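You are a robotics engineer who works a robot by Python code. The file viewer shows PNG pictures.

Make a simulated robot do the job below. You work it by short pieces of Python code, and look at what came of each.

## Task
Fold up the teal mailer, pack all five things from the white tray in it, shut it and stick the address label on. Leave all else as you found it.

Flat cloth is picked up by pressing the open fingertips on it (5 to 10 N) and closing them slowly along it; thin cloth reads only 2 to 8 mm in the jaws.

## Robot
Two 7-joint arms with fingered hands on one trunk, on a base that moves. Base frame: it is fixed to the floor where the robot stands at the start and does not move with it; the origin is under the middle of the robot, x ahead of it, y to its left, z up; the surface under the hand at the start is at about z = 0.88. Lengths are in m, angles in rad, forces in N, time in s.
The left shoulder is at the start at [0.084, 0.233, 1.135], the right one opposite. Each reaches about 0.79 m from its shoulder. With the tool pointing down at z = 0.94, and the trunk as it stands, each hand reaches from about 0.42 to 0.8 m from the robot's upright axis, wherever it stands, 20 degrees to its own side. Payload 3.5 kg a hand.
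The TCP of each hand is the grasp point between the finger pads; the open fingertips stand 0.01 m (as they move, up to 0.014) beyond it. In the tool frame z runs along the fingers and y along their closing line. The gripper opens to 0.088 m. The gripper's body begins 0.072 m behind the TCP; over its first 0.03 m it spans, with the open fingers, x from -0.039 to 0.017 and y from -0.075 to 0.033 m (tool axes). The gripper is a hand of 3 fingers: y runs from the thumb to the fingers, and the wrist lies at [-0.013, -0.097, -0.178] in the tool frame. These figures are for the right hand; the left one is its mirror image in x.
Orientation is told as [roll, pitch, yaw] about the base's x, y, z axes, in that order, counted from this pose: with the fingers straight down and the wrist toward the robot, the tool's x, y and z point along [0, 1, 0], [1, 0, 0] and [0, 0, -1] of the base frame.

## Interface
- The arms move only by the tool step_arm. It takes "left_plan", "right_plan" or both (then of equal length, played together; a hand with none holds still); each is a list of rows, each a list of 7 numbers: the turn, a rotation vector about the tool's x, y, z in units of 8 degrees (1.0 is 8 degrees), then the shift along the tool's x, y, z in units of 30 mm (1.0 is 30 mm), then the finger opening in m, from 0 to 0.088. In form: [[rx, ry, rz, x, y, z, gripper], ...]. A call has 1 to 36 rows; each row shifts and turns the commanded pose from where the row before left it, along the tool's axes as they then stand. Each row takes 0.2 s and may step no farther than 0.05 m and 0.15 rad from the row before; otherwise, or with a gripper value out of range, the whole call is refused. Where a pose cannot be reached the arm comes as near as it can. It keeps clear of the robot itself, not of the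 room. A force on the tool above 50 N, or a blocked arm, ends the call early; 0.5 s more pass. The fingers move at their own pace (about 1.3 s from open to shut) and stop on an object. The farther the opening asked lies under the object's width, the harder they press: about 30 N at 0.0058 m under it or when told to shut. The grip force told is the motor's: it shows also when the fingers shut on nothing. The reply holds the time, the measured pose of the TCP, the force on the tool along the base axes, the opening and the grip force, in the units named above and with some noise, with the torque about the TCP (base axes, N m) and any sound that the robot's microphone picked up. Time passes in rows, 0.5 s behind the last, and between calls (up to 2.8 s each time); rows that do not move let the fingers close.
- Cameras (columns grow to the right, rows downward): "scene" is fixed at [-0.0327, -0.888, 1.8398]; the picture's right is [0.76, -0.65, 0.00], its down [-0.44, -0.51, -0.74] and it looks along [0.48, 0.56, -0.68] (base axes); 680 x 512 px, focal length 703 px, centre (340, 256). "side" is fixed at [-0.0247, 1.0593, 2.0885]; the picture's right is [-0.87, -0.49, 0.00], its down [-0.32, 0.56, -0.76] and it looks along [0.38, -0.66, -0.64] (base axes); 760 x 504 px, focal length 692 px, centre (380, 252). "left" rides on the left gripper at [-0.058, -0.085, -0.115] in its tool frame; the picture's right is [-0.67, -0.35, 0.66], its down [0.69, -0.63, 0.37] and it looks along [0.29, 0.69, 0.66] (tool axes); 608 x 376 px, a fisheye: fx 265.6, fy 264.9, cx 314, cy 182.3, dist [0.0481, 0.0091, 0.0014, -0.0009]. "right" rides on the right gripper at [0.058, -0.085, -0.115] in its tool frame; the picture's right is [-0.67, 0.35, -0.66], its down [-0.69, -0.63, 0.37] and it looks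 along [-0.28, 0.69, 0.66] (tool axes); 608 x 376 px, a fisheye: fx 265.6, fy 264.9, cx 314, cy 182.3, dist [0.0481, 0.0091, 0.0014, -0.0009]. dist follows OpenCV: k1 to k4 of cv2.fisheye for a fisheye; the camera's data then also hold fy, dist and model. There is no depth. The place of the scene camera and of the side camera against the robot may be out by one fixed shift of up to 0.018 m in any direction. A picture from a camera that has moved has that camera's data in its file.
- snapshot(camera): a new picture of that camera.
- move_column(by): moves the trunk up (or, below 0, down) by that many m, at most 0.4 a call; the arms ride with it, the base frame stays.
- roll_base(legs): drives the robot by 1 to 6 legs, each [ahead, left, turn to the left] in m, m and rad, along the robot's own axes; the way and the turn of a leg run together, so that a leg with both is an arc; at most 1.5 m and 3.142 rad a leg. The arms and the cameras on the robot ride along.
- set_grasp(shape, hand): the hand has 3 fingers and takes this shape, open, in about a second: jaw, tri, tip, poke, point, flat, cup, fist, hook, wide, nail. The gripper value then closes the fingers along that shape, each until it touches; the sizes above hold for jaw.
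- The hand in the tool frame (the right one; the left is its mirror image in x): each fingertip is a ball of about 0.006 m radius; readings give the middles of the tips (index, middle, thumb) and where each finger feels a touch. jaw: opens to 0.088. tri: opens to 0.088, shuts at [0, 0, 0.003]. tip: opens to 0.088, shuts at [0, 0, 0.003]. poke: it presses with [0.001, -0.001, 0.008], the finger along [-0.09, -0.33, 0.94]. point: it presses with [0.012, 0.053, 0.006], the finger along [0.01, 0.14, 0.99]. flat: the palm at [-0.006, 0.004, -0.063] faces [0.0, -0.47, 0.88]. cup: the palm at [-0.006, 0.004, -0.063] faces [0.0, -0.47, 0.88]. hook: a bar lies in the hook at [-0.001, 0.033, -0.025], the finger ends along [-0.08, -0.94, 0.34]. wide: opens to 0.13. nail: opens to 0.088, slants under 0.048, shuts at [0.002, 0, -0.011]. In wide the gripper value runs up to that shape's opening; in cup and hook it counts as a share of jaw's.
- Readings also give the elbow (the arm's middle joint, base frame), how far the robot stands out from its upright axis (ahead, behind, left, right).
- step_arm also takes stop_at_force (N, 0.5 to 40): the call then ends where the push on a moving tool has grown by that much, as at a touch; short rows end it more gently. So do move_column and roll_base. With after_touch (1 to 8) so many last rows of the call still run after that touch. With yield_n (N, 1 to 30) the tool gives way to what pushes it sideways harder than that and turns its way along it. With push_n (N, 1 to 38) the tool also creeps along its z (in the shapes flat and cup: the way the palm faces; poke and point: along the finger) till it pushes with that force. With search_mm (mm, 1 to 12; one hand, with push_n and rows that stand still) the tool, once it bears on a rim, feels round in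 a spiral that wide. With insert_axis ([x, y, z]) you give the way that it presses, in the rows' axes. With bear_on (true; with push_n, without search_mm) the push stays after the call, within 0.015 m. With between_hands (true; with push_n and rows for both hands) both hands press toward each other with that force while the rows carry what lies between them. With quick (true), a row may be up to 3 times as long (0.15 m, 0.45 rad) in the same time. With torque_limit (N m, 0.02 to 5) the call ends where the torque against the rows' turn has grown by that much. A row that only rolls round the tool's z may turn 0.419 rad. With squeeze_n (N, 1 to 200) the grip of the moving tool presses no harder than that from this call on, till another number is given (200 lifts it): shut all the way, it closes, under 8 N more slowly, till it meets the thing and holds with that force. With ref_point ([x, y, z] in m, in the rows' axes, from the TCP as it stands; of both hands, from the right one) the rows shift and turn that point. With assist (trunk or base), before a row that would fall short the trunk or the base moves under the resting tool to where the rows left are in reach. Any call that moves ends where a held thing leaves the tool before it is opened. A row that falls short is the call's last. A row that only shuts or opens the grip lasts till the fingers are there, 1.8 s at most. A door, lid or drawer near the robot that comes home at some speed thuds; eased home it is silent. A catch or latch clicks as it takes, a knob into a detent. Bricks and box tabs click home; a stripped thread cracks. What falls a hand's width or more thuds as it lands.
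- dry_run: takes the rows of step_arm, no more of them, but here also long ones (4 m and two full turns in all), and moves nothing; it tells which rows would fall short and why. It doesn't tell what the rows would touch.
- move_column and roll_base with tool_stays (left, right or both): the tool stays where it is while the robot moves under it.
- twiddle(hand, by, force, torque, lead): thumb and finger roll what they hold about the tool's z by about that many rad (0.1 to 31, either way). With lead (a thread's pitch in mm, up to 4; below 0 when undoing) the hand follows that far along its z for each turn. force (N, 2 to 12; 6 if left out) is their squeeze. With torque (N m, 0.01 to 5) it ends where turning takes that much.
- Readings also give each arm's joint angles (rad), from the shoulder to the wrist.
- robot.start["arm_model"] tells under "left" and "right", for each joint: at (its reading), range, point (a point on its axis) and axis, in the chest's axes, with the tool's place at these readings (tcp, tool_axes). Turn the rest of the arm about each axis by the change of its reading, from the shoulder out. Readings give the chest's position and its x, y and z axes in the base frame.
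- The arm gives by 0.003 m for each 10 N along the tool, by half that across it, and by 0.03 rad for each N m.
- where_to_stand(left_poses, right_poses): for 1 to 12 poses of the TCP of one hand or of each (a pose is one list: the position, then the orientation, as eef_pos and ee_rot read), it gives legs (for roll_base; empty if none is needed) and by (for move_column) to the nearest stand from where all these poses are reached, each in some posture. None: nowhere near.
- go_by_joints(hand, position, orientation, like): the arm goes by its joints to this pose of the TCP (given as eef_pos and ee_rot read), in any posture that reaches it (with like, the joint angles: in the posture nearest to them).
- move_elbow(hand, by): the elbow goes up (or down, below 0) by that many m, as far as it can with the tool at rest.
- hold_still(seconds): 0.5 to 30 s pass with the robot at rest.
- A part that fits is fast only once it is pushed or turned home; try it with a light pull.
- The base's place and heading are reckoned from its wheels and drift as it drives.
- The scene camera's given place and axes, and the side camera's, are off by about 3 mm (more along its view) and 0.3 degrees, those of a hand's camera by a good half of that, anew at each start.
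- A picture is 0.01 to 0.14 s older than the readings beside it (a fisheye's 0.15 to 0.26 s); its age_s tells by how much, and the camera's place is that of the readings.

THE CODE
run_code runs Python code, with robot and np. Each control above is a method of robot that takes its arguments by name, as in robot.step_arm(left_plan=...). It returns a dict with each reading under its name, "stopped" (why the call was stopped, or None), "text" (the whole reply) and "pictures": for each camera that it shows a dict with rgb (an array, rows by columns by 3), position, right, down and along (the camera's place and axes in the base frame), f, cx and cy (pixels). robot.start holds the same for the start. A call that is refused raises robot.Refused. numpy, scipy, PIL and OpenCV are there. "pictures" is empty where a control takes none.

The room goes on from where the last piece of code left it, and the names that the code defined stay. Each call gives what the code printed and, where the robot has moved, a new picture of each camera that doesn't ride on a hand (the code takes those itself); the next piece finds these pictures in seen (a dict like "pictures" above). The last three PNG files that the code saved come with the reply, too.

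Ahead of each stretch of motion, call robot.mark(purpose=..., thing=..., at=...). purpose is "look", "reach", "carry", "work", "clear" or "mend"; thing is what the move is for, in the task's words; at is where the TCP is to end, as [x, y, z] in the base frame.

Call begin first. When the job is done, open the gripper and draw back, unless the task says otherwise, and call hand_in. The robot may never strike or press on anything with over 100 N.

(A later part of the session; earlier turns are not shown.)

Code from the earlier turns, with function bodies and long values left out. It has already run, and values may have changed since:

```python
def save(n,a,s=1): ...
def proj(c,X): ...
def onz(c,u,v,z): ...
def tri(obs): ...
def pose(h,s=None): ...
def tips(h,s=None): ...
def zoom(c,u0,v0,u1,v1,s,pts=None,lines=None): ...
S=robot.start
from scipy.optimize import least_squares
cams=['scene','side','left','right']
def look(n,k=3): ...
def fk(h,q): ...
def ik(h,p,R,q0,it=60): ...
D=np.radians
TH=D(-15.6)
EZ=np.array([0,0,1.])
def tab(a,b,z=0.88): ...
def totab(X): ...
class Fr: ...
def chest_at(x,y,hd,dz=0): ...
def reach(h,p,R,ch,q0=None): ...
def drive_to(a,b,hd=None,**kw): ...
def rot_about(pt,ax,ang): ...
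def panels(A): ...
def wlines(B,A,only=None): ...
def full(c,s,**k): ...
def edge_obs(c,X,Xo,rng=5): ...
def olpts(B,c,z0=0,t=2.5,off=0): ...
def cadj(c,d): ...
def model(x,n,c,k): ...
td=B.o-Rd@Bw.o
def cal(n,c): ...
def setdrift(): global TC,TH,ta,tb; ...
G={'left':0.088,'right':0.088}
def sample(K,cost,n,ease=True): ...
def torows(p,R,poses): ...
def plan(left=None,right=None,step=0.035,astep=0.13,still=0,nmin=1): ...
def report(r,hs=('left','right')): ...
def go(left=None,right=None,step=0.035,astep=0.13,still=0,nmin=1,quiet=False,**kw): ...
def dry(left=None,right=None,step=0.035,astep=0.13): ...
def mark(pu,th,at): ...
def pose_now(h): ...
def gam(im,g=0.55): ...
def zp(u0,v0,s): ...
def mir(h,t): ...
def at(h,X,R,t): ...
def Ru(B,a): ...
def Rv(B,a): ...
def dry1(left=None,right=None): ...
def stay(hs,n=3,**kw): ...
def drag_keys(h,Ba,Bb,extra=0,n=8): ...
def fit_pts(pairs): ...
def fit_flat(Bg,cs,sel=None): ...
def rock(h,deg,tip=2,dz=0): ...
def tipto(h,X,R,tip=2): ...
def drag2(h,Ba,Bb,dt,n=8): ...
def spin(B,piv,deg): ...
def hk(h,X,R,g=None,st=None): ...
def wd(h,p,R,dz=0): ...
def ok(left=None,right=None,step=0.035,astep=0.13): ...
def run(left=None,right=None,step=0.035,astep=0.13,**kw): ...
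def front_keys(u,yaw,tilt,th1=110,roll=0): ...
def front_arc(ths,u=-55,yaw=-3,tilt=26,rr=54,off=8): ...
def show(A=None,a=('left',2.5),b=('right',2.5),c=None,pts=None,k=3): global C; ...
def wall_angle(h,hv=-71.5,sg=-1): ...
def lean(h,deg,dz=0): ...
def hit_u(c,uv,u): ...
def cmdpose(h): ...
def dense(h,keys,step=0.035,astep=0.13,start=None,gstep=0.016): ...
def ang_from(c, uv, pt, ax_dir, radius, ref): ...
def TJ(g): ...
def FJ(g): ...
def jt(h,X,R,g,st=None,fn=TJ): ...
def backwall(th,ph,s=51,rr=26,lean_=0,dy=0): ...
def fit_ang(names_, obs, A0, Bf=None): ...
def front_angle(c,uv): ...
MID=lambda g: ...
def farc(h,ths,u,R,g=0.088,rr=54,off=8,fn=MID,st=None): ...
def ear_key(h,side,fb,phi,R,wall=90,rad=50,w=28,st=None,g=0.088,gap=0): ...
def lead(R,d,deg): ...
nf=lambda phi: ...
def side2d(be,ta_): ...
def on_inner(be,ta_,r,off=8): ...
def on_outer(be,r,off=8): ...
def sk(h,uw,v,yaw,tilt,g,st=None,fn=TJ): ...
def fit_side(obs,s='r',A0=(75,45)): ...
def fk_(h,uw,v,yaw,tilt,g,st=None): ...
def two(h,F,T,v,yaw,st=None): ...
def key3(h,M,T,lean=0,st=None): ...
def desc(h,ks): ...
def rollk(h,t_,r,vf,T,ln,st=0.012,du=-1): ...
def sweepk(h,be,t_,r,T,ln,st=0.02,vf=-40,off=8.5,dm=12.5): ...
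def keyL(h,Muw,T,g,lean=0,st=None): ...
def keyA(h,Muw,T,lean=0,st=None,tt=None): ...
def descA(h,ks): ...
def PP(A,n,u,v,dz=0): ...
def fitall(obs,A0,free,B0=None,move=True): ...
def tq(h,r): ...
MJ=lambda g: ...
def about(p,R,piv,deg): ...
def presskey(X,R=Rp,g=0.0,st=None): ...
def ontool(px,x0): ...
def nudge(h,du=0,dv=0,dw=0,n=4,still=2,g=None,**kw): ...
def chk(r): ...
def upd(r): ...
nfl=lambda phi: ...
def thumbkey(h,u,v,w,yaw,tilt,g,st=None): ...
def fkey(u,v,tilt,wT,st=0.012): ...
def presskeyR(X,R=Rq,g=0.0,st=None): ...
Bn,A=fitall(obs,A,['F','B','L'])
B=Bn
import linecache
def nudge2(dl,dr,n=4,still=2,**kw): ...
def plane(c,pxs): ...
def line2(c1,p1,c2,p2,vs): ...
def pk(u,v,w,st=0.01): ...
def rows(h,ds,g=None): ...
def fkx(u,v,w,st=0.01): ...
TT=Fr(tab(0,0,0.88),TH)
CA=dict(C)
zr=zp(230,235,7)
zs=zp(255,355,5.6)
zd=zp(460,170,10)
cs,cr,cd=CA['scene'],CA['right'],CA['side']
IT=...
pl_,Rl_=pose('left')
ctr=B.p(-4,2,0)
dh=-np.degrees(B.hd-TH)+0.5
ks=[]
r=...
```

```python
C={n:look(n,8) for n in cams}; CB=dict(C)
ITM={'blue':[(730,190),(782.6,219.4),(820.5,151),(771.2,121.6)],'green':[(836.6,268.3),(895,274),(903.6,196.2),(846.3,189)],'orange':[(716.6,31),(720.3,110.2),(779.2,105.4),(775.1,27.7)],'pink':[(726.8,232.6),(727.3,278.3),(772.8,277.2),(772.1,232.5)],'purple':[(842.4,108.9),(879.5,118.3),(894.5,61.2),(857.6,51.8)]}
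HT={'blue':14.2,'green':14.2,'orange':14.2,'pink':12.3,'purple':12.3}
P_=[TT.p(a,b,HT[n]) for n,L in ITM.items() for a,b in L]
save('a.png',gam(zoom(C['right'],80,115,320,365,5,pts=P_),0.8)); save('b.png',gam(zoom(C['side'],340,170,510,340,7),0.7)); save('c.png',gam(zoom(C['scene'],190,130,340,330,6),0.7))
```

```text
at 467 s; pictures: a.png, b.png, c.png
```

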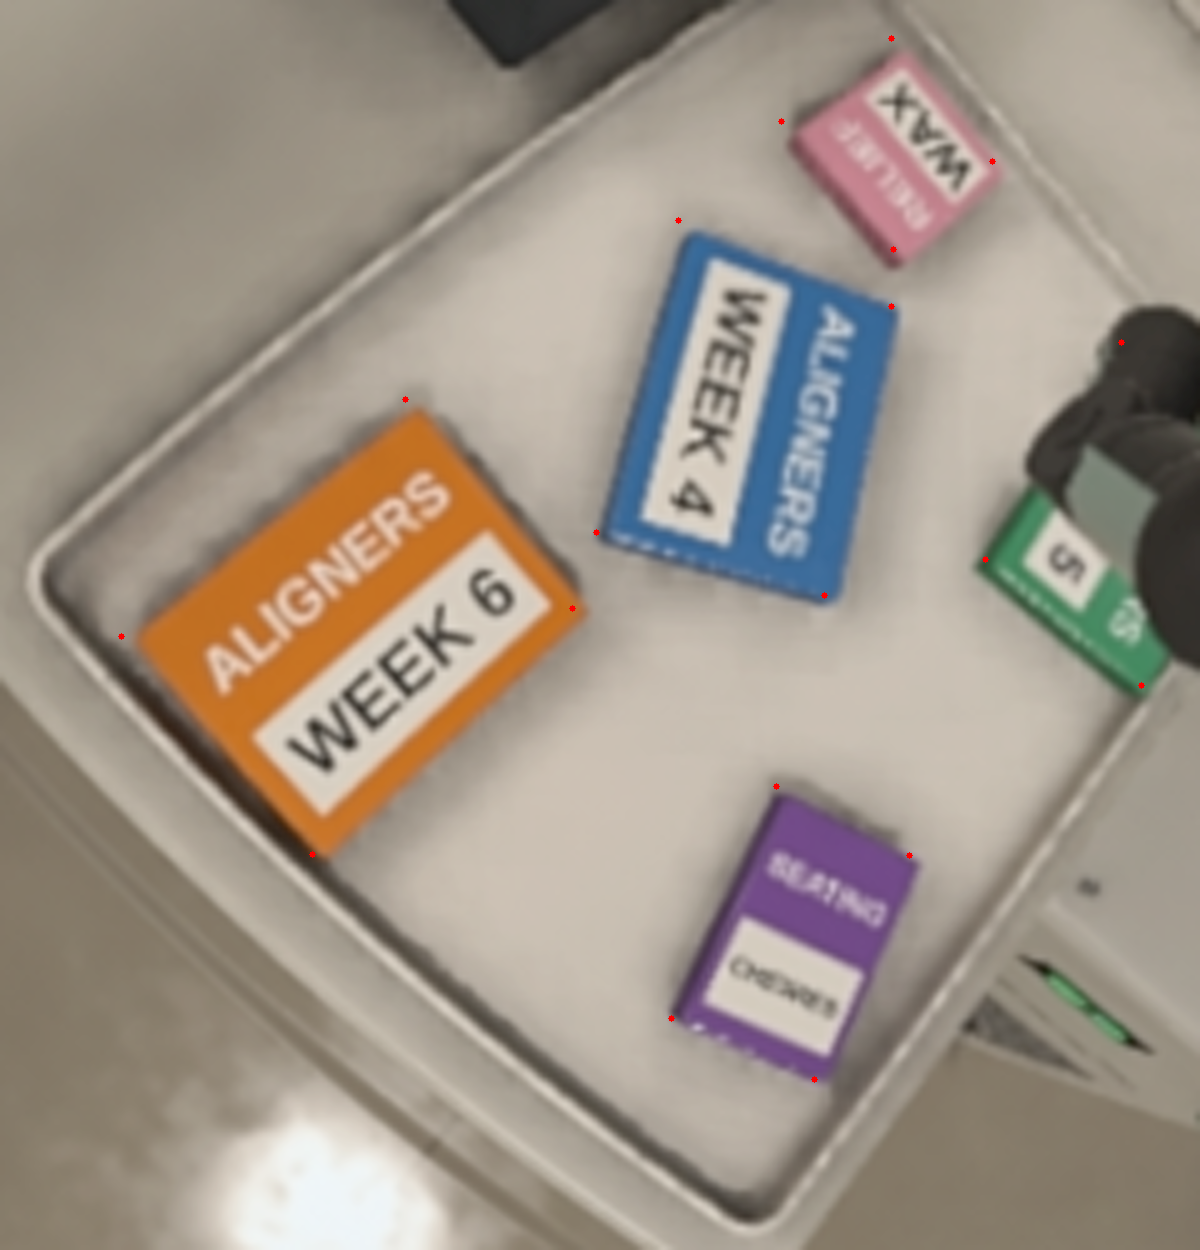

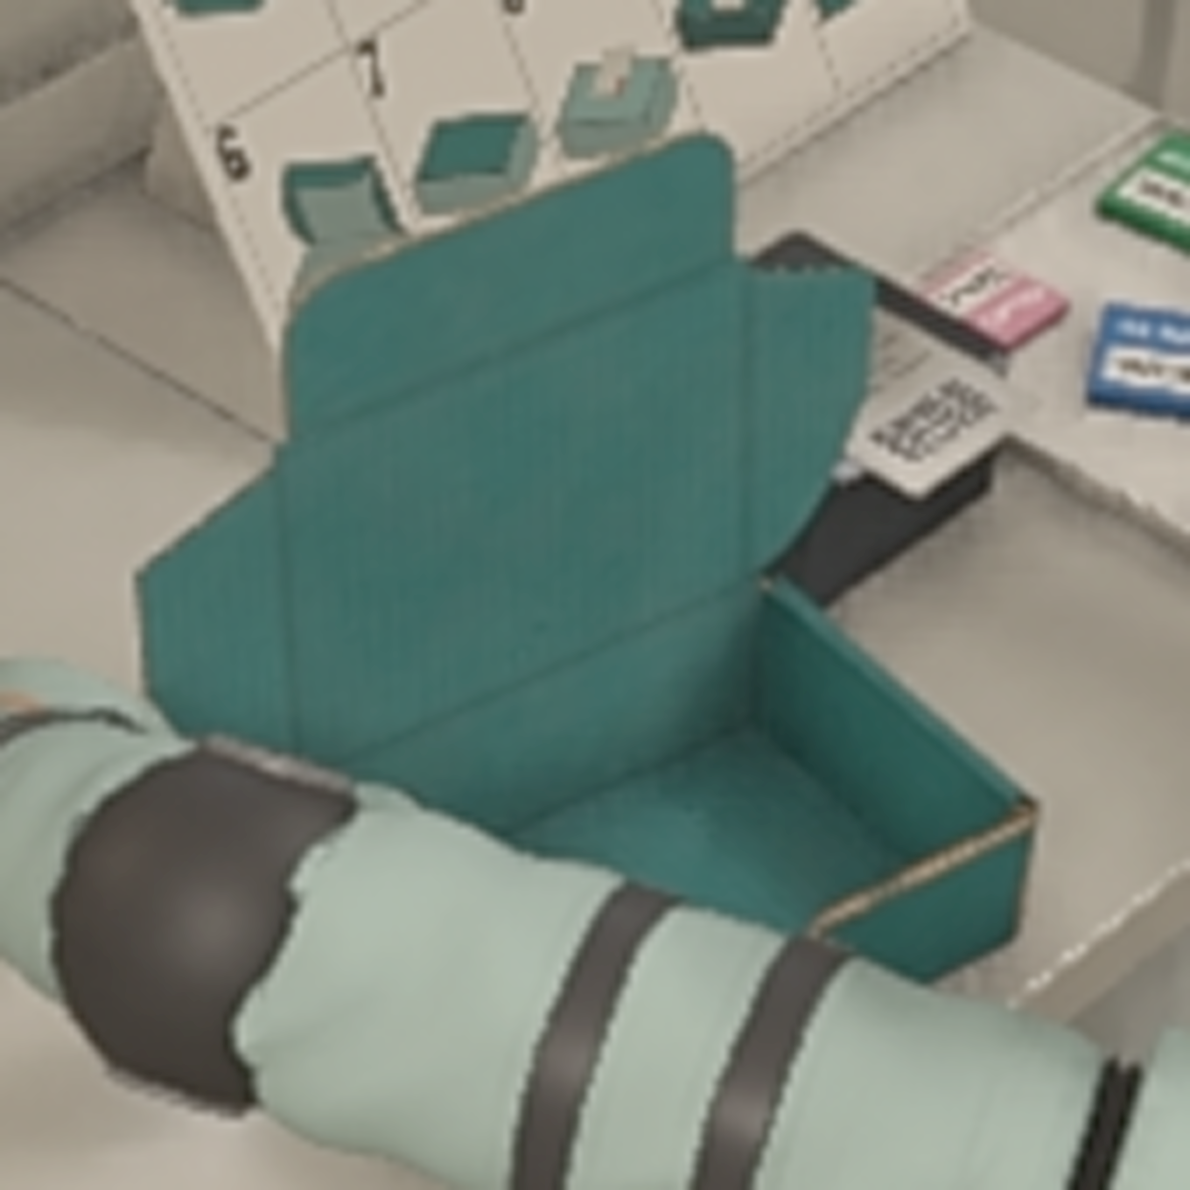

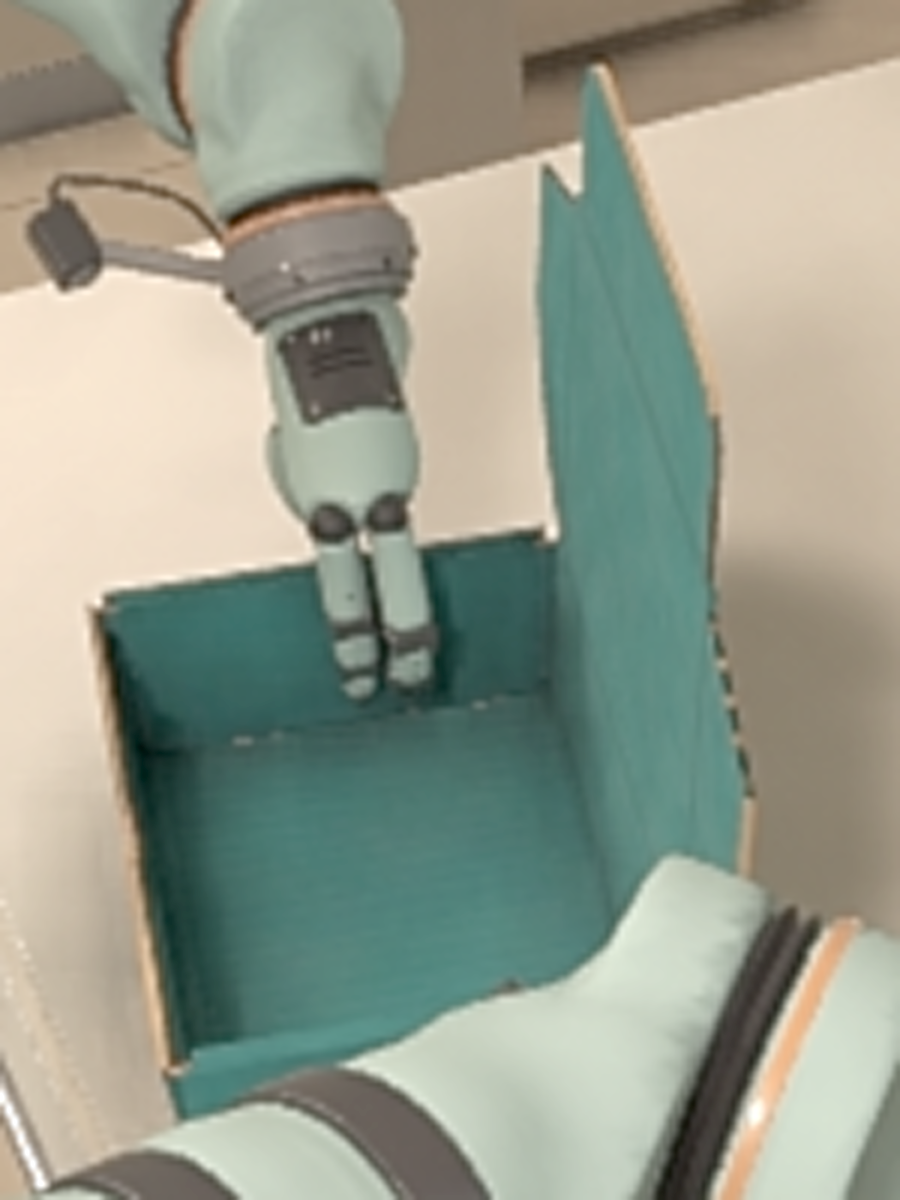

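```python
zr=zp(80,115,5)
ob=[('orange',0,(135,640)),('orange',1,(418,405)),('orange',2,(587,610)),('orange',3,(326,859)),('blue',0,(694,230)),('blue',1,(900,312)),('blue',2,(836,602)),('blue',3,(609,537)),('pink',0,(794,136)),('pink',1,(903,50)),('pink',2,(1003,173)),('pink',3,(902,258)),('purple',0,(788,792)),('purple',1,(920,863)),('green',3,(992,567))]
def f(x):
    Tn=Fr(TT.o+(TT.u*x[0]+TT.v*x[1])/1000,TT.hd)
    return np.concatenate([proj(CB['right'],Tn.p(*ITM[n][i],HT[n]+x[2]))-np.array(zr(*uv)) for n,i,uv in ob])
so=least_squares(f,[0,0,0]); print(so.x,np.abs(so.fun).mean())
so=least_squares(lambda x:f([x[0],x[1],0]),[0,0]); print(so.x,np.abs(so.fun).mean())
td=td+(TT.u*so.x[0]+TT.v*so.x[1])/1000; setdrift(); TT=Fr(tab(0,0,0.88),TH)
C={n:look(n,4) for n in cams}
za=zp(340,170,7); zc=zp(190,130,6); z2=zp(0,0,2)
obs=[(C['side'],za(875,272),('flr',153,250,-1.5)),(C['side'],za(137,575),('fll',-153,250,-1.5)),(C['side'],za(1035,803),('F',106,-136,-1.5)),(C['side'],za(765,582),('B',106,137.5,-1.5)),(C['side'],za(1018,940),('floor',109,-73,-3)),
(C['scene'],zc(545,163),('fll',-153,250,-1.5)),(C['scene'],zc(93,610),('F',-106,-136,-1.5)),(C['scene'],zc(170,1073),('F',106,-136,-1.5)),(C['scene'],zc(752,800),('flr',153,250,-1.5)),
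(C['left'],z2(820,130),('F',-106,-136,-1.5)),(C['left'],z2(930,325),('floor',-109,-73,-3)),(C['left'],z2(580,579),('floor',-109,73,-3)),(C['left'],z2(646,37),('F',106,-136,-1.5)),(C['right'],z2(192,97),('floor',109,73,-3))]
Bn,A=fitall(obs,A,['F','B','L'],B0=Fr(TT.p(390,115,0),TH-D(8))); B=Bn; print(TT.inv(B.o),np.degrees(B.hd-TH)); report(S)
```

```text
[ 3.4515  1.4053 -1.2841] 0.44923767776674073
[3.3538 1.0286] 0.4709676700177037
shift [-4.9 -4.  -3.3] {'F': np.float64(85.6), 'B': np.float64(89.5), 'L': np.float64(-6.8)} res [[-1.5, -0.0], [-0.8, 1.0], [0.3, 2.9], [0.1, -0.0], [-0.2, 1.6], [-0.6, -0.1], [-2.0, -0.7], [-1.8, -0.4], [-0.2, -0.9], [-0.8, -0.1], [0.0, 0.2], [-0.1, -0.2], [-1.3, 1.1], [1.2, 2.5]]
[384.5825 111.7111   0.    ] -11.263840587078795
left tcp [-109.3   11.1   24.8] yaw -83.7 tilt 10.8 roll -0.2 F [0.6 0.1 0.3] g 0.0026 20.5 tips [[-101.9, 6.5, 21.6], [-101.1, 20.9, 23.0], [-118.6, 10.3, 21.7]]
right tcp [408.8  85.9 189.5] yaw 16.1 tilt -9.2 roll -0.3 F [-0.4 -0.2  0.2] g 0.0 0.1 tips [[402.5, 87.7, 239.1], [415.5, 90.8, 238.6], [388.8, 98.3, 202.4]]
  | left_touch: [[-0.0052, 0.0044, 0.0031], [0.0089, 0.0045, 0.0027], [0.0012, -0.005, 0.0027]]
at 467 s; pictures: none, as the robot has not moved
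```

```python
pl_,Rl_=pose('left'); ks=[]
for f_ in (0.5,1):
    p2,R2=about(pl_,Rl_,B.o,11.5*f_); ks.append((p2+TT.v*0.016*f_-0.001*EZ*f_,R2,0.0,0.012))
mark('carry','teal mailer: square it beside the tray',ks[-1][0])
r=run(left=ks,astep=0.06)
pr,_=pose('right'); mark('reach','the things in the white tray',pr)
r=upd(robot.set_grasp(shape='jaw',hand='right')); G['right']=0.088
C={n:look(n,4) for n in cams}
Bg=Fr(TT.p(385,128,0),TH)
L=wlines(Bg,A)
save('a.png',gam(full(C['left'],2,lines=L),0.7)); save('b.png',gam(zoom(C['side'],340,170,510,340,7,lines=L),0.7)); save('c.png',gam(zoom(C['scene'],190,130,340,330,6,lines=L),0.7))
```

```text
left tcp [-114.5    4.9   23.4] yaw -72.0 tilt 10.9 roll -0.3 F [0.2 0.3 2.2] g 0.0024 20.2 tips [[-106.8, 2.1, 20.5], [-108.5, 15.7, 21.0], [-123.0, 4.6, 19.7]]
  | left_touch: [[-0.0036, 0.0034, 0.0031], [0.0104, 0.006, 0.0029], [0.0008, -0.0052, 0.0031]]
  | left joints allow a turn about the tool's z of: [6.283, -3.316]
at 472 s; pictures: scene, side, a.png, b.png, c.png
```

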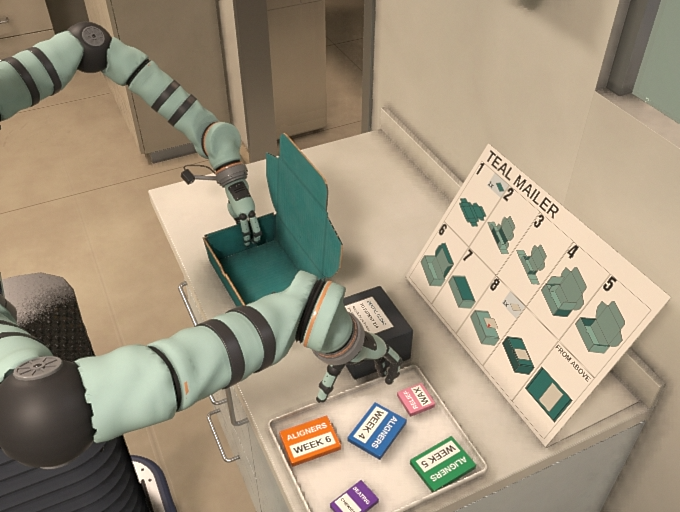

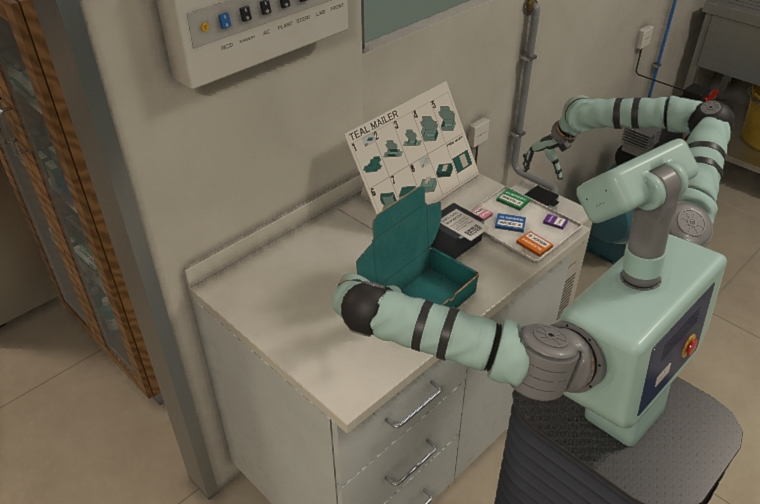

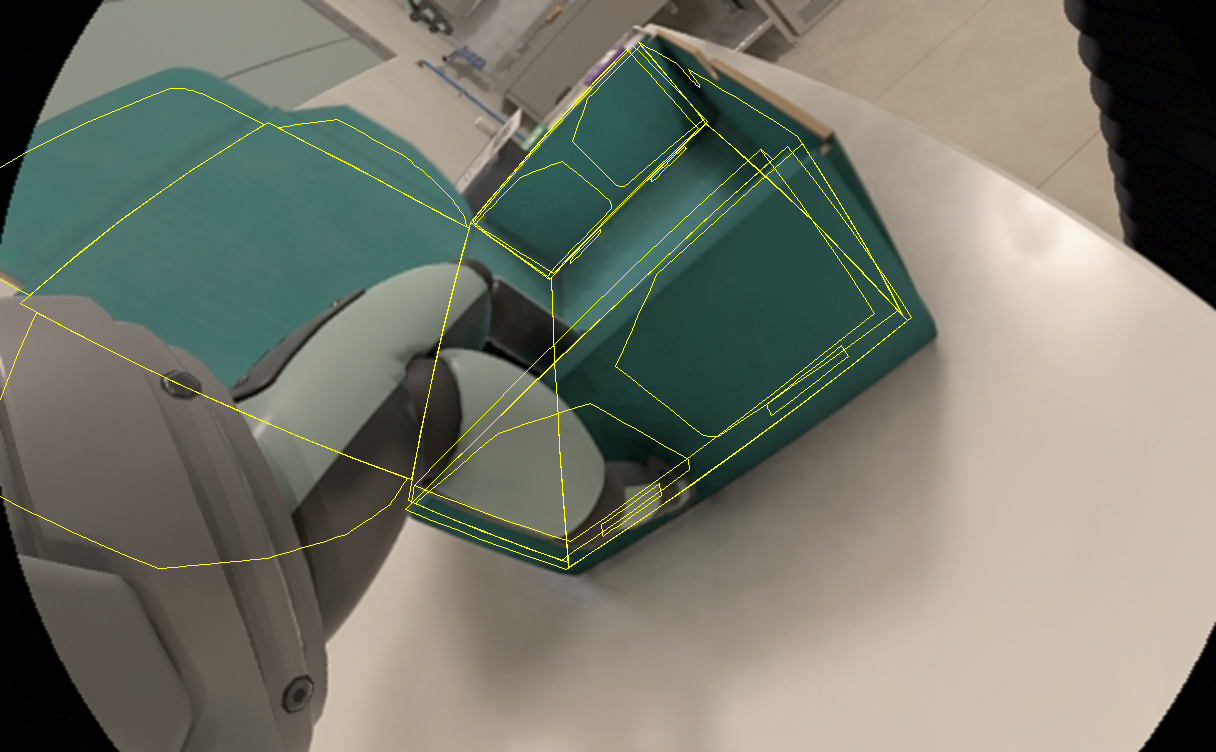

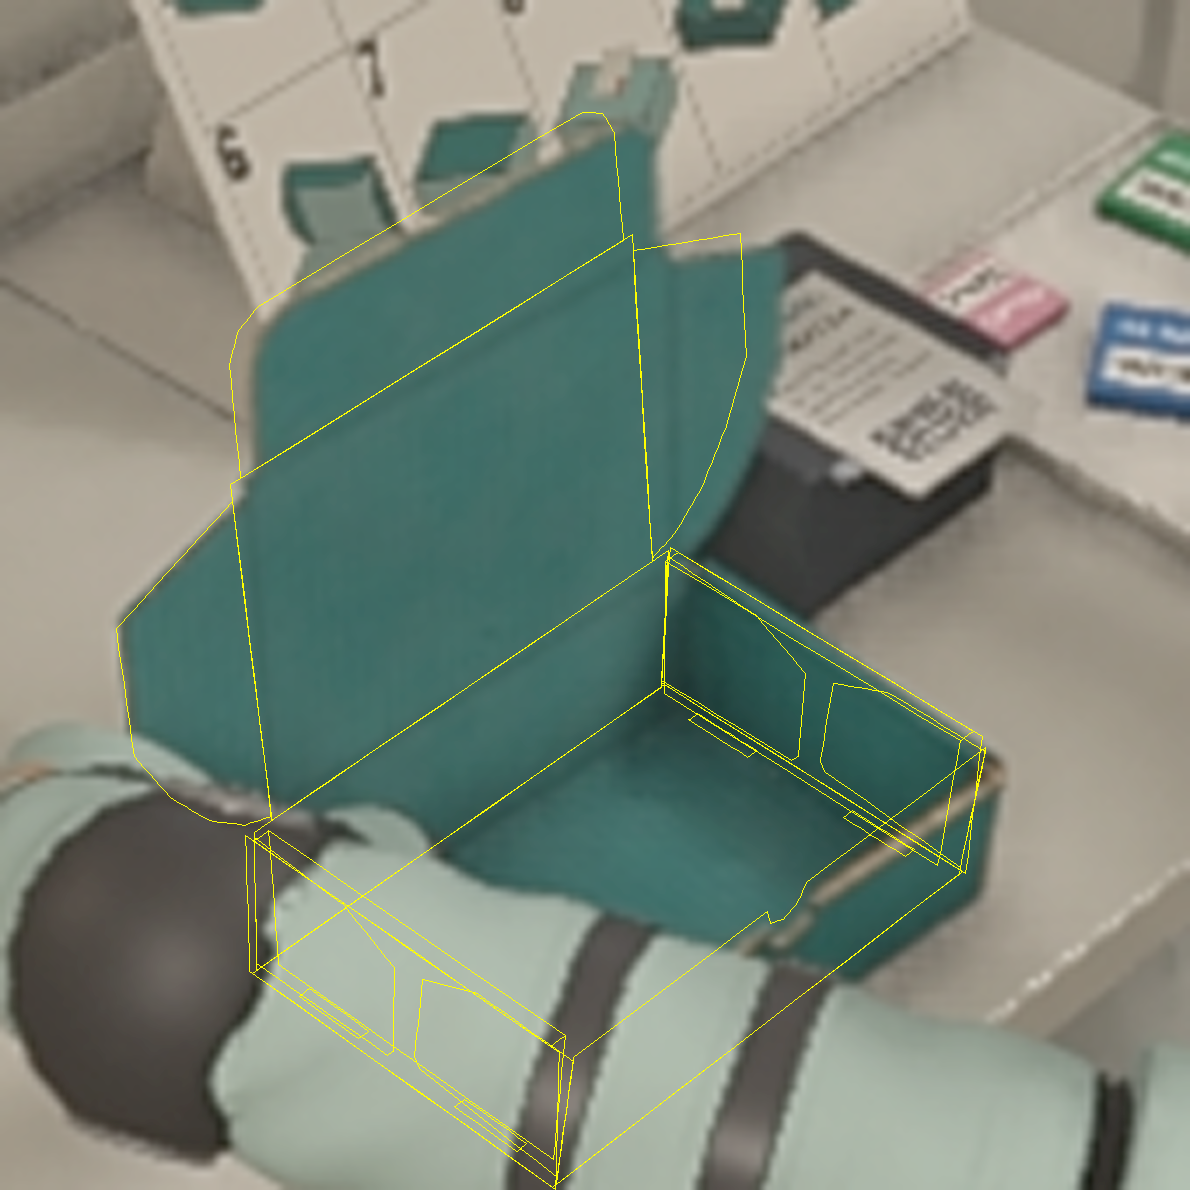

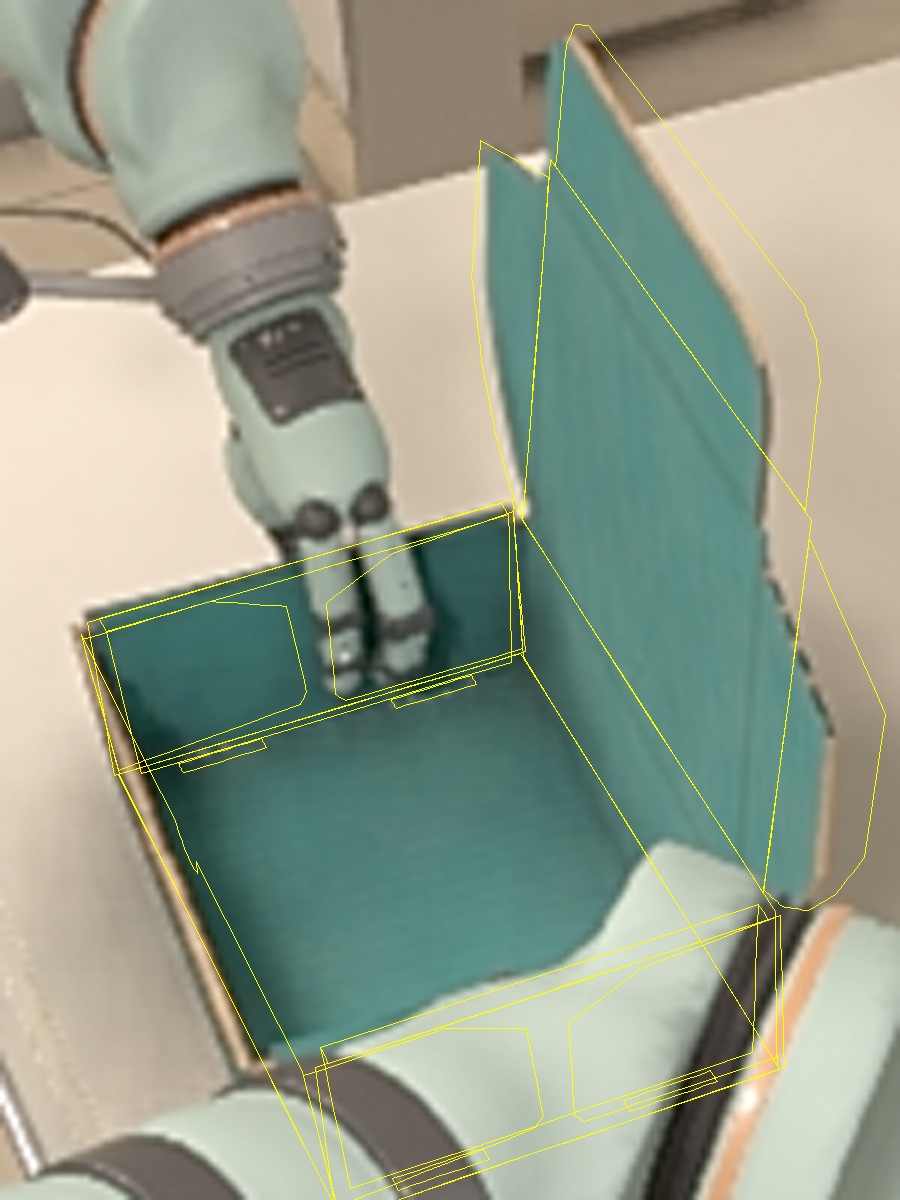

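```python
pl_,Rl_=pose('left')
kl=[(pl_+0.002*EZ,Rl_,0.032,0.01),(pl_+0.03*EZ,Rl_,0.04,0.02),(pl_+0.07*EZ,Rl_,0.045,0.03),(TT.p(205,95,150),TT.R(-68,5),0.06)]
def item(n,short=True):
    Q=np.array(ITM[n]); c=Q.mean(0); e=[(Q[1]-Q[0]+Q[2]-Q[3])/2,(Q[3]-Q[0]+Q[2]-Q[1])/2]; e.sort(key=np.linalg.norm); d=e[0] if short else e[1]
    yaw=np.degrees(np.arctan2(-d[0],d[1])); yaw=(yaw+135)%180-135
    return c,yaw,np.linalg.norm(d)
for n in ITM: print(n,item(n),item(n,False))
c,yw,wd_=item('orange')
kr=[(TT.p(c[0]+20,c[1]+10,130),TT.R(yw*0.6,-3),0.08),(TT.p(*c,55),TT.R(yw),0.076)]
print(ok(left=kl),ok(right=kr+[(TT.p(*c,12),TT.R(yw),0.076)]))
print(robot.dry_run(**plan(right=kr))['text'])
```

```text
blue (array([776.075, 170.5  ]), np.float64(-60.01349323187202), np.float64(58.82399595403222)) (array([776.075, 170.5  ]), np.float64(30.037204166170767), np.float64(79.01115427583628))
green (array([870.375, 231.875]), np.float64(-83.63806825152382), np.float64(58.20846158420615)) (array([870.375, 231.875]), np.float64(6.6442301742610255), np.float64(79.08112922815405))
orange (array([747.8  ,  68.575]), np.float64(-93.94686115243258), np.float64(58.83954877461252)) (array([747.8  ,  68.575]), np.float64(-2.846013147735846), np.float64(78.5468809056095))
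pink (array([749.75, 255.15]), np.float64(-0.7605187771308124), np.float64(45.20398212547207)) (array([749.75, 255.15]), np.float64(-90.75716886505853), np.float64(45.40396458460432))
purple (array([868.5 ,  85.05]), np.float64(-75.74534928177334), np.float64(38.17538473938409)) (array([868.5 ,  85.05]), np.float64(14.812689045018317), np.float64(59.062847882573365))
DRY: right hand would fall short: row 14, 15 (row 14: joint 3, 7 at its end (1 is at the shoulder); short by 0.008 m and 0.07 rad; another posture of the arm reaches the last pose; with assist the robot looks for a place from which the rows are in reach)
right fingertips at the last pose, as now bent (base frame): [[0.316, -0.449, 0.888], [0.302, -0.446, 0.888], [0.346, -0.356, 0.89]]
True False
right hand would fall short: row 14, 15 (row 14: joint 3, 7 at its end (1 is at the shoulder); short by 0.004 m and 0.035 rad; another posture of the arm reaches the last pose; with assist the robot looks for a place from which the rows are in reach)
right fingertips at the last pose, as now bent (base frame): [[0.316, -0.449, 0.931], [0.302, -0.446, 0.931], [0.346, -0.355, 0.933]]
at 474 s; pictures: scene, side
```

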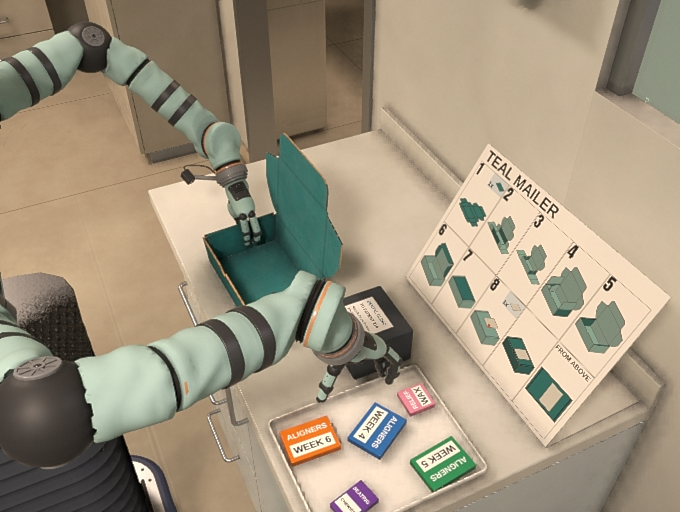

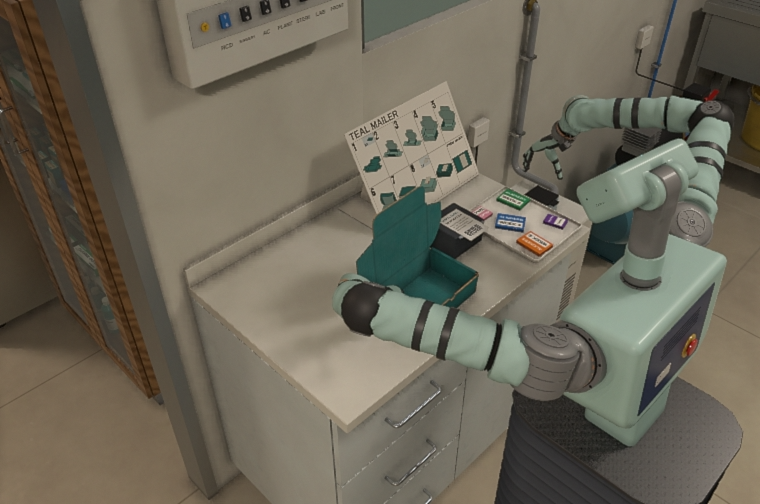

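```python
def dry(h,keys,step=0.09,astep=0.25):
    pl=plan(**{h:keys},step=step,astep=astep); t=robot.dry_run(**pl)['text']; return t.split('\n')[0][:230]
for n,yws in [('orange',(86.1,)),('blue',(-60,30)),('green',(6.6,)),('pink',(-90.8,89.2,-0.8)),('purple',(-75.7,14.8))]:
    c=item(n)[0]
    for yw in yws:
        print(n,yw,dry('right',[(TT.p(*c,55),TT.R(yw),0.076),(TT.p(*c,12),TT.R(yw),0.076)]))
```

```text
orange 86.1 every row is in reach
blue -60 every row is in reach
blue 30 every row is in reach
green 6.6 every row is in reach
pink -90.8 every row is in reach
pink 89.2 right hand would fall short: row 6, 7, 8 (row 6: joint 5 at its end (1 is at the shoulder); short by 0.005 m and 0.035 rad; the last pose is in reach with the trunk moved by -0.25 m; with assist the robot looks for a place from wh
pink -0.8 every row is in reach
purple -75.7 every row is in reach
purple 14.8 every row is in reach
at 477 s; pictures: scene, side
```

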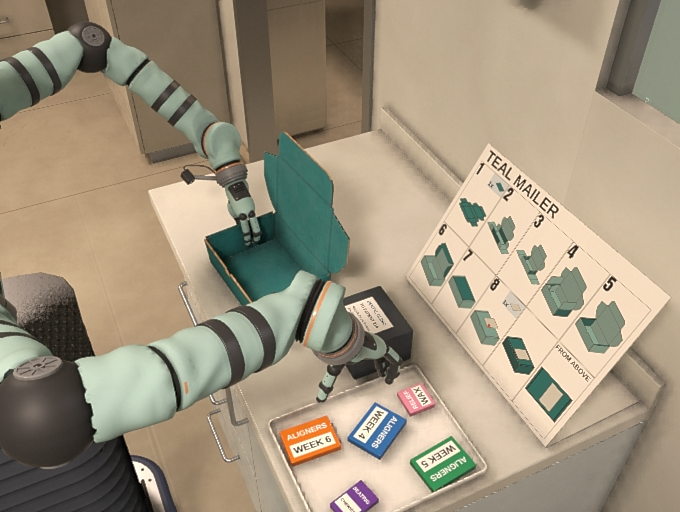

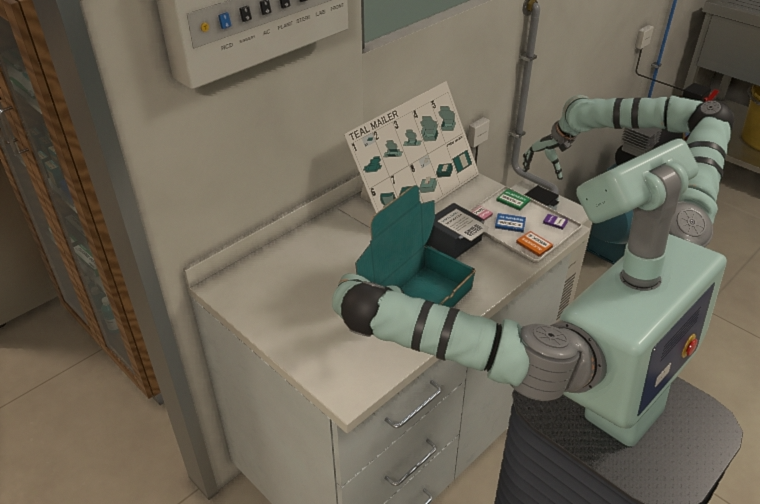

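```python
pl_,Rl_=pose('left')
mark('clear','teal mailer',kl[-1][0])
r=go(left=[(pl_+0.001*EZ,Rl_,0.034,0.01)],still=2,squeeze_n=200)
c,yw,wd_=item('orange'); yw+=180
kl=[(pl_+0.03*EZ,Rl_,0.04,0.02),(pl_+0.07*EZ,Rl_,0.045,0.03),(TT.p(205,95,150),TT.R(-68,5),0.06)]
kr=[(TT.p(c[0]+18,c[1]+10,125),TT.R(yw*0.62,-3),0.08),(TT.p(*c,55),TT.R(yw),0.076)]
mark('reach','orange WEEK 6 carton',kr[-1][0])
r=run(left=kl,right=kr,astep=0.14)
C={n:look(n,4) for n in cams}
Bg=Fr(TT.p(385,128,0),TH); L=wlines(Bg,A)
save('a.png',gam(full(C['left'],2,lines=L),0.7)); save('b.png',gam(zoom(C['side'],340,170,510,340,7),0.7)); save('c.png',gam(zoom(C['scene'],190,120,370,330,6),0.7))
```

```text
left tcp [-113.4    4.3   25.8] yaw -72.0 tilt 11.1 roll -0.3 F [ 0.9 -0.3  0.2] g 0.0326 0.1 tips [[-89.3, 7.3, 27.0], [-93.6, 19.8, 27.9], [-135.1, -2.2, 18.2]]
  | left_mean force: [0.27, 0.12, -0.47]
  | right_mean force: [-0.14, -0.56, -0.11]
  | left joints allow a turn about the tool's z of: [6.283, -3.316]
left tcp [-172.8  -51.7  148.1] yaw -56.9 tilt 5.0 roll 0.4 F [ 0.4 -0.3 -0.4] g 0.0587 0.0 tips [[-140.6, -36.8, 148.2], [-149.1, -24.9, 147.8], [-202.8, -71.4, 142.1]]
right tcp [366.5  29.   54.1] yaw 97.4 tilt -0.1 roll 0.3 F [0.7 0.6 0.3] g 0.0757 0.0 tips [[323.6, 19.4, 50.6], [321.2, 31.5, 50.4], [411.2, 34.5, 52.5]]
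  | left joints allow a turn about the tool's z of: [5.76, -0.349]
  | right joints allow a turn about the tool's z of: [0.873, -3.316]
at 483 s; pictures: scene, side, a.png, b.png, c.png
```

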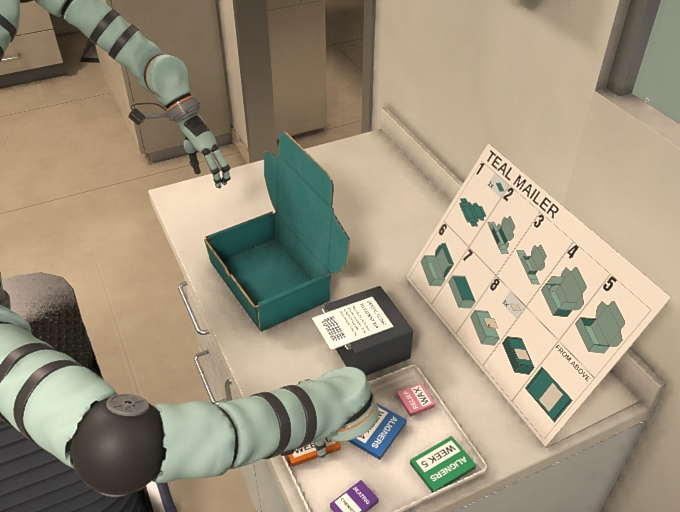

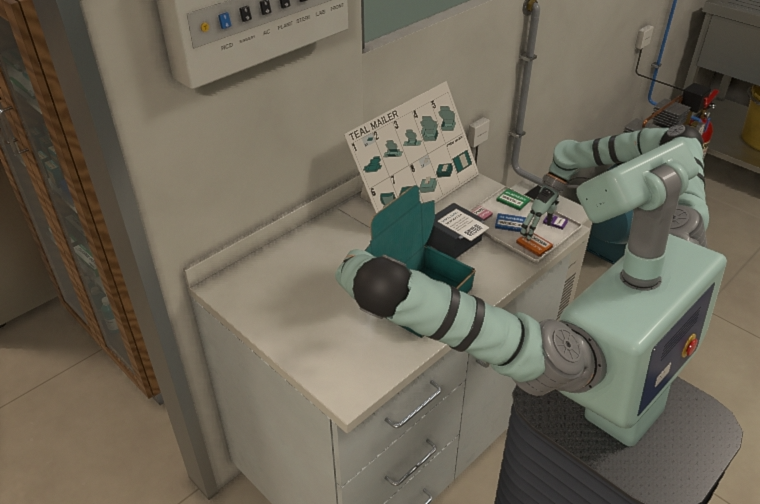

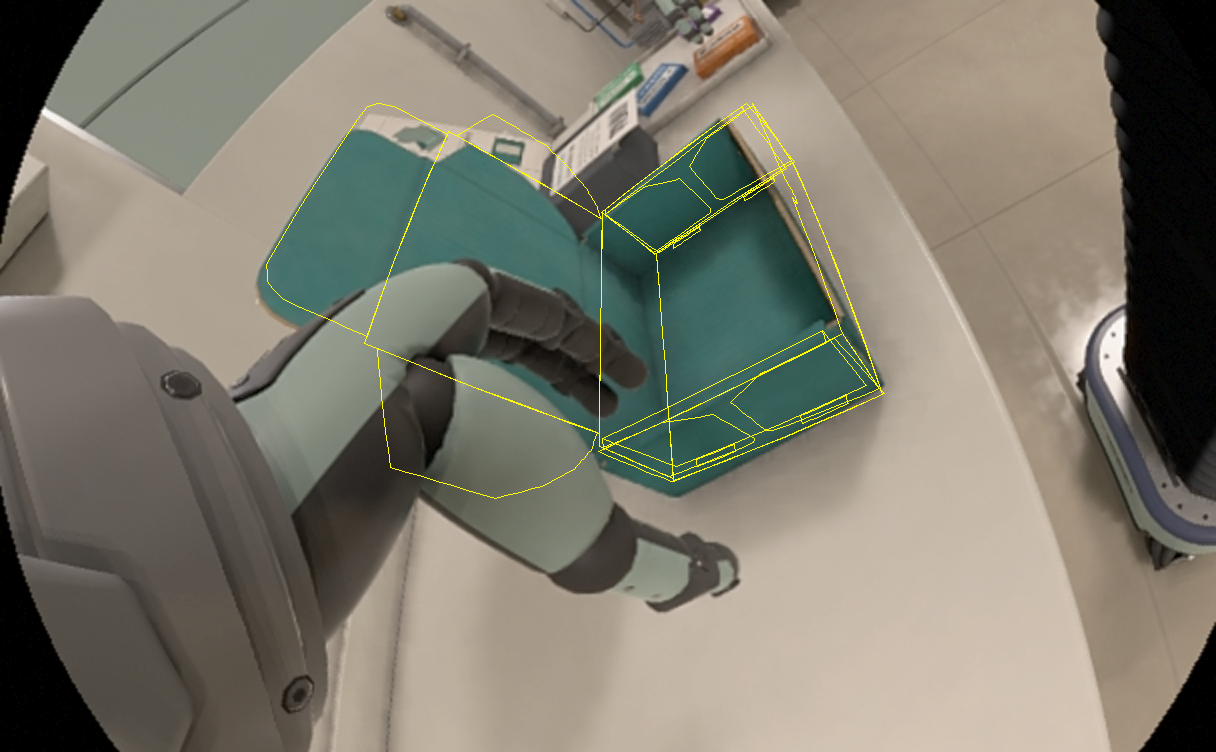

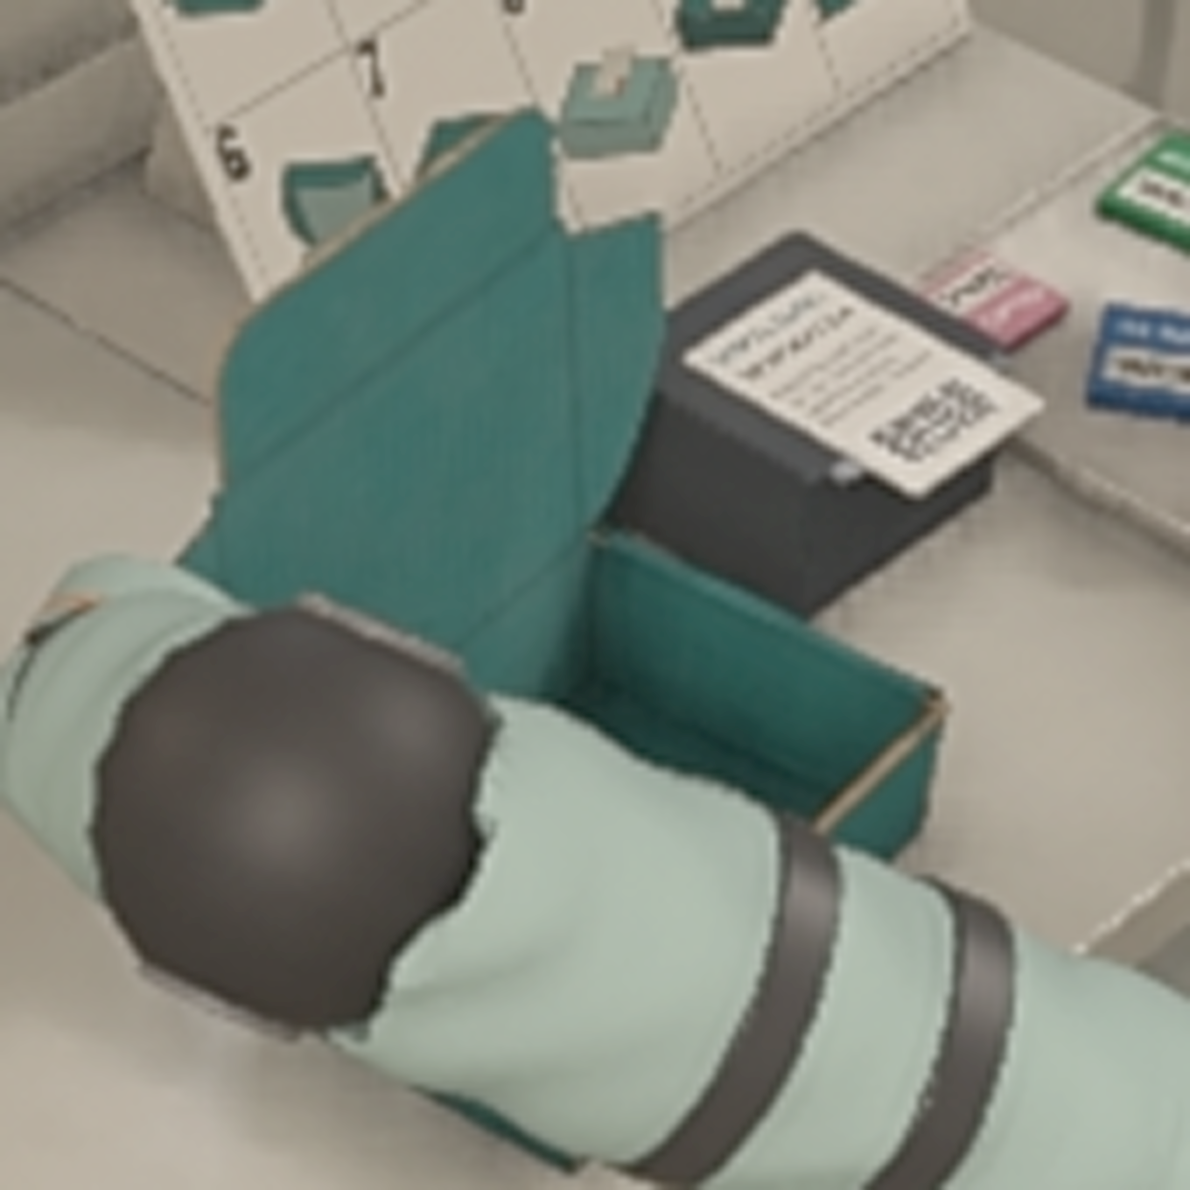

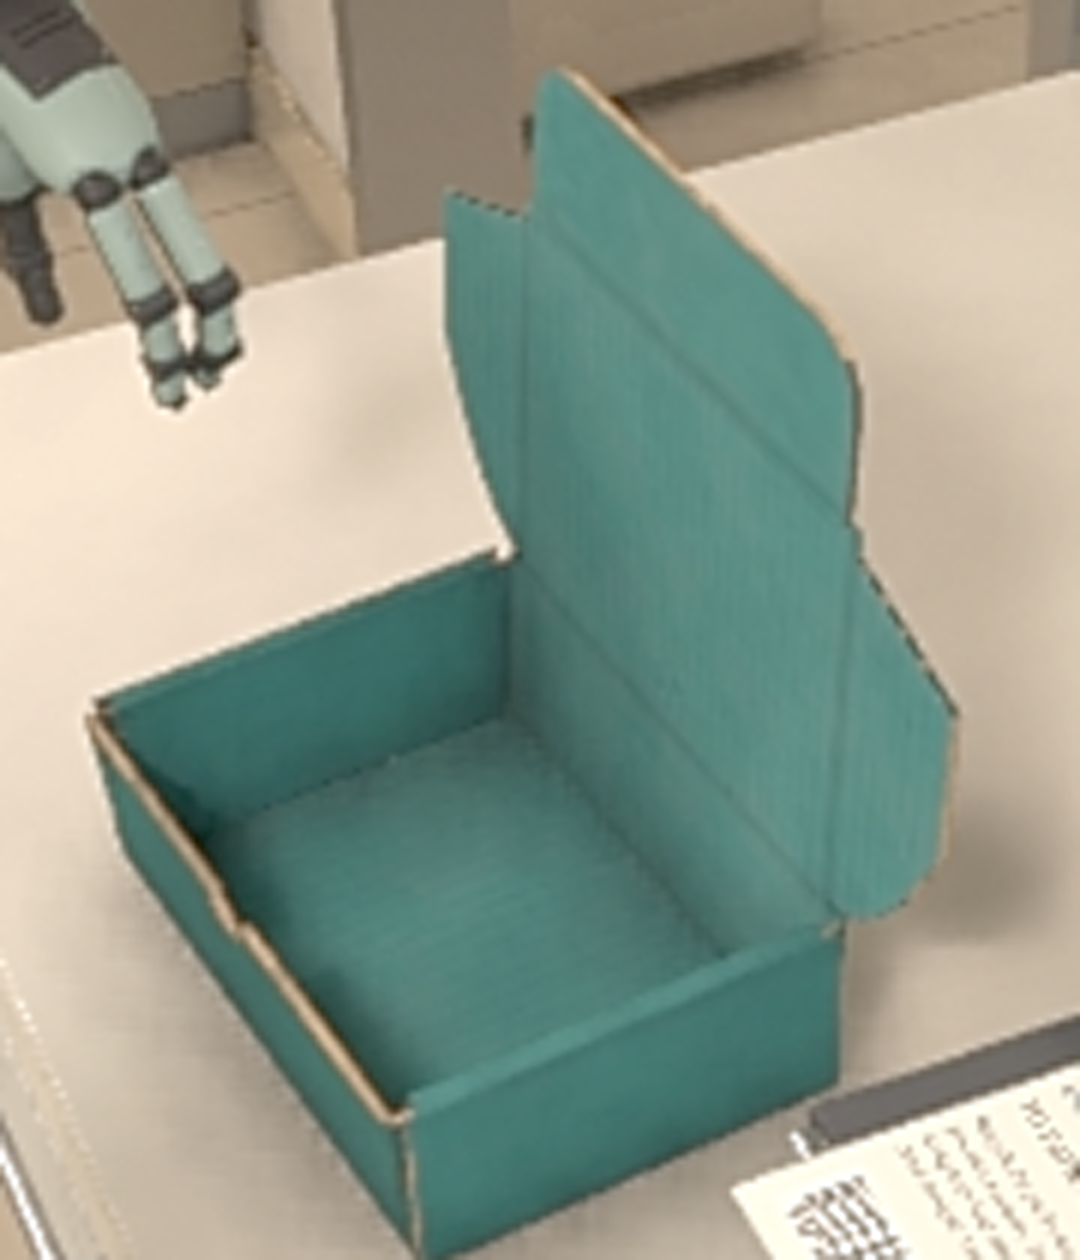

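```python
za=zp(340,170,7); zc=zp(190,120,6)
obs=[(C['side'],za(660,213),('flr',153,250,-1.5)),(C['side'],za(944,705),('F',106,-136,-1.5)),(C['side'],za(598,537),('B',106,137.5,-1.5)),(C['side'],za(922,828),('floor',109,-73,-3)),
(C['scene'],zc(447,192),('fll',-153,250,-1.5)),(C['scene'],zc(91,718),('F',-106,-136,-1.5)),(C['scene'],zc(396,1122),('F',106,-136,-1.5)),(C['scene'],zc(957,715),('flr',153,250,-1.5)),(C['scene'],zc(838,1080),('floor',109,73,-3)),(C['scene'],zc(130,858),('floor',-107,-73,-3)),
(C['left'],z2(843,318),('F',-106,-136,-1.5)),(C['left'],z2(885,385),('floor',-109,-73,-3)),(C['left'],z2(677,496),('floor',-109,73,-3)),(C['left'],z2(728,119),('F',106,-136,-1.5)),(C['left'],z2(468,146),('flr',153,250,-1.5))]
Bn,A=fitall(obs,A,['F','B','L'],B0=Fr(TT.p(385,135,0),TH+D(6))); B=Bn; print(TT.inv(B.o),np.degrees(B.hd-TH))
A.update({'or':90,'ol':90,'ir':180,'il':180})
P_=[TT.p(a,b,HT[n]) for n,L in ITM.items() for a,b in L]
tp=[np.array([*t[:2],0.8942]) for t in tips('right')]
save('a.png',gam(full(C['right'],2.2,pts=P_+tp),0.8)); print(TT.inv(tips('right')))
```

```text
shift [-1.8  5.4  0.9] {'F': np.float64(85.0), 'B': np.float64(91.7), 'L': np.float64(-9.2)} res [[-0.9, 0.4], [0.1, 0.4], [0.1, -0.1], [-0.2, 1.0], [-0.3, -0.6], [-1.5, -1.1], [-1.6, -0.3], [0.3, -0.1], [0.6, 1.0], [-1.3, -0.2], [-1.4, -1.3], [-0.7, 0.2], [0.0, 1.0], [-1.6, -0.8], [0.4, -0.5]]
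[382.6185 140.2093   0.    ] 6.891348601237803
[[705.7785  67.5069  50.6326]
 [705.7127  79.8384  50.3694]
 [794.6225  65.2029  52.4917]]
at 483 s; pictures: a.png
```

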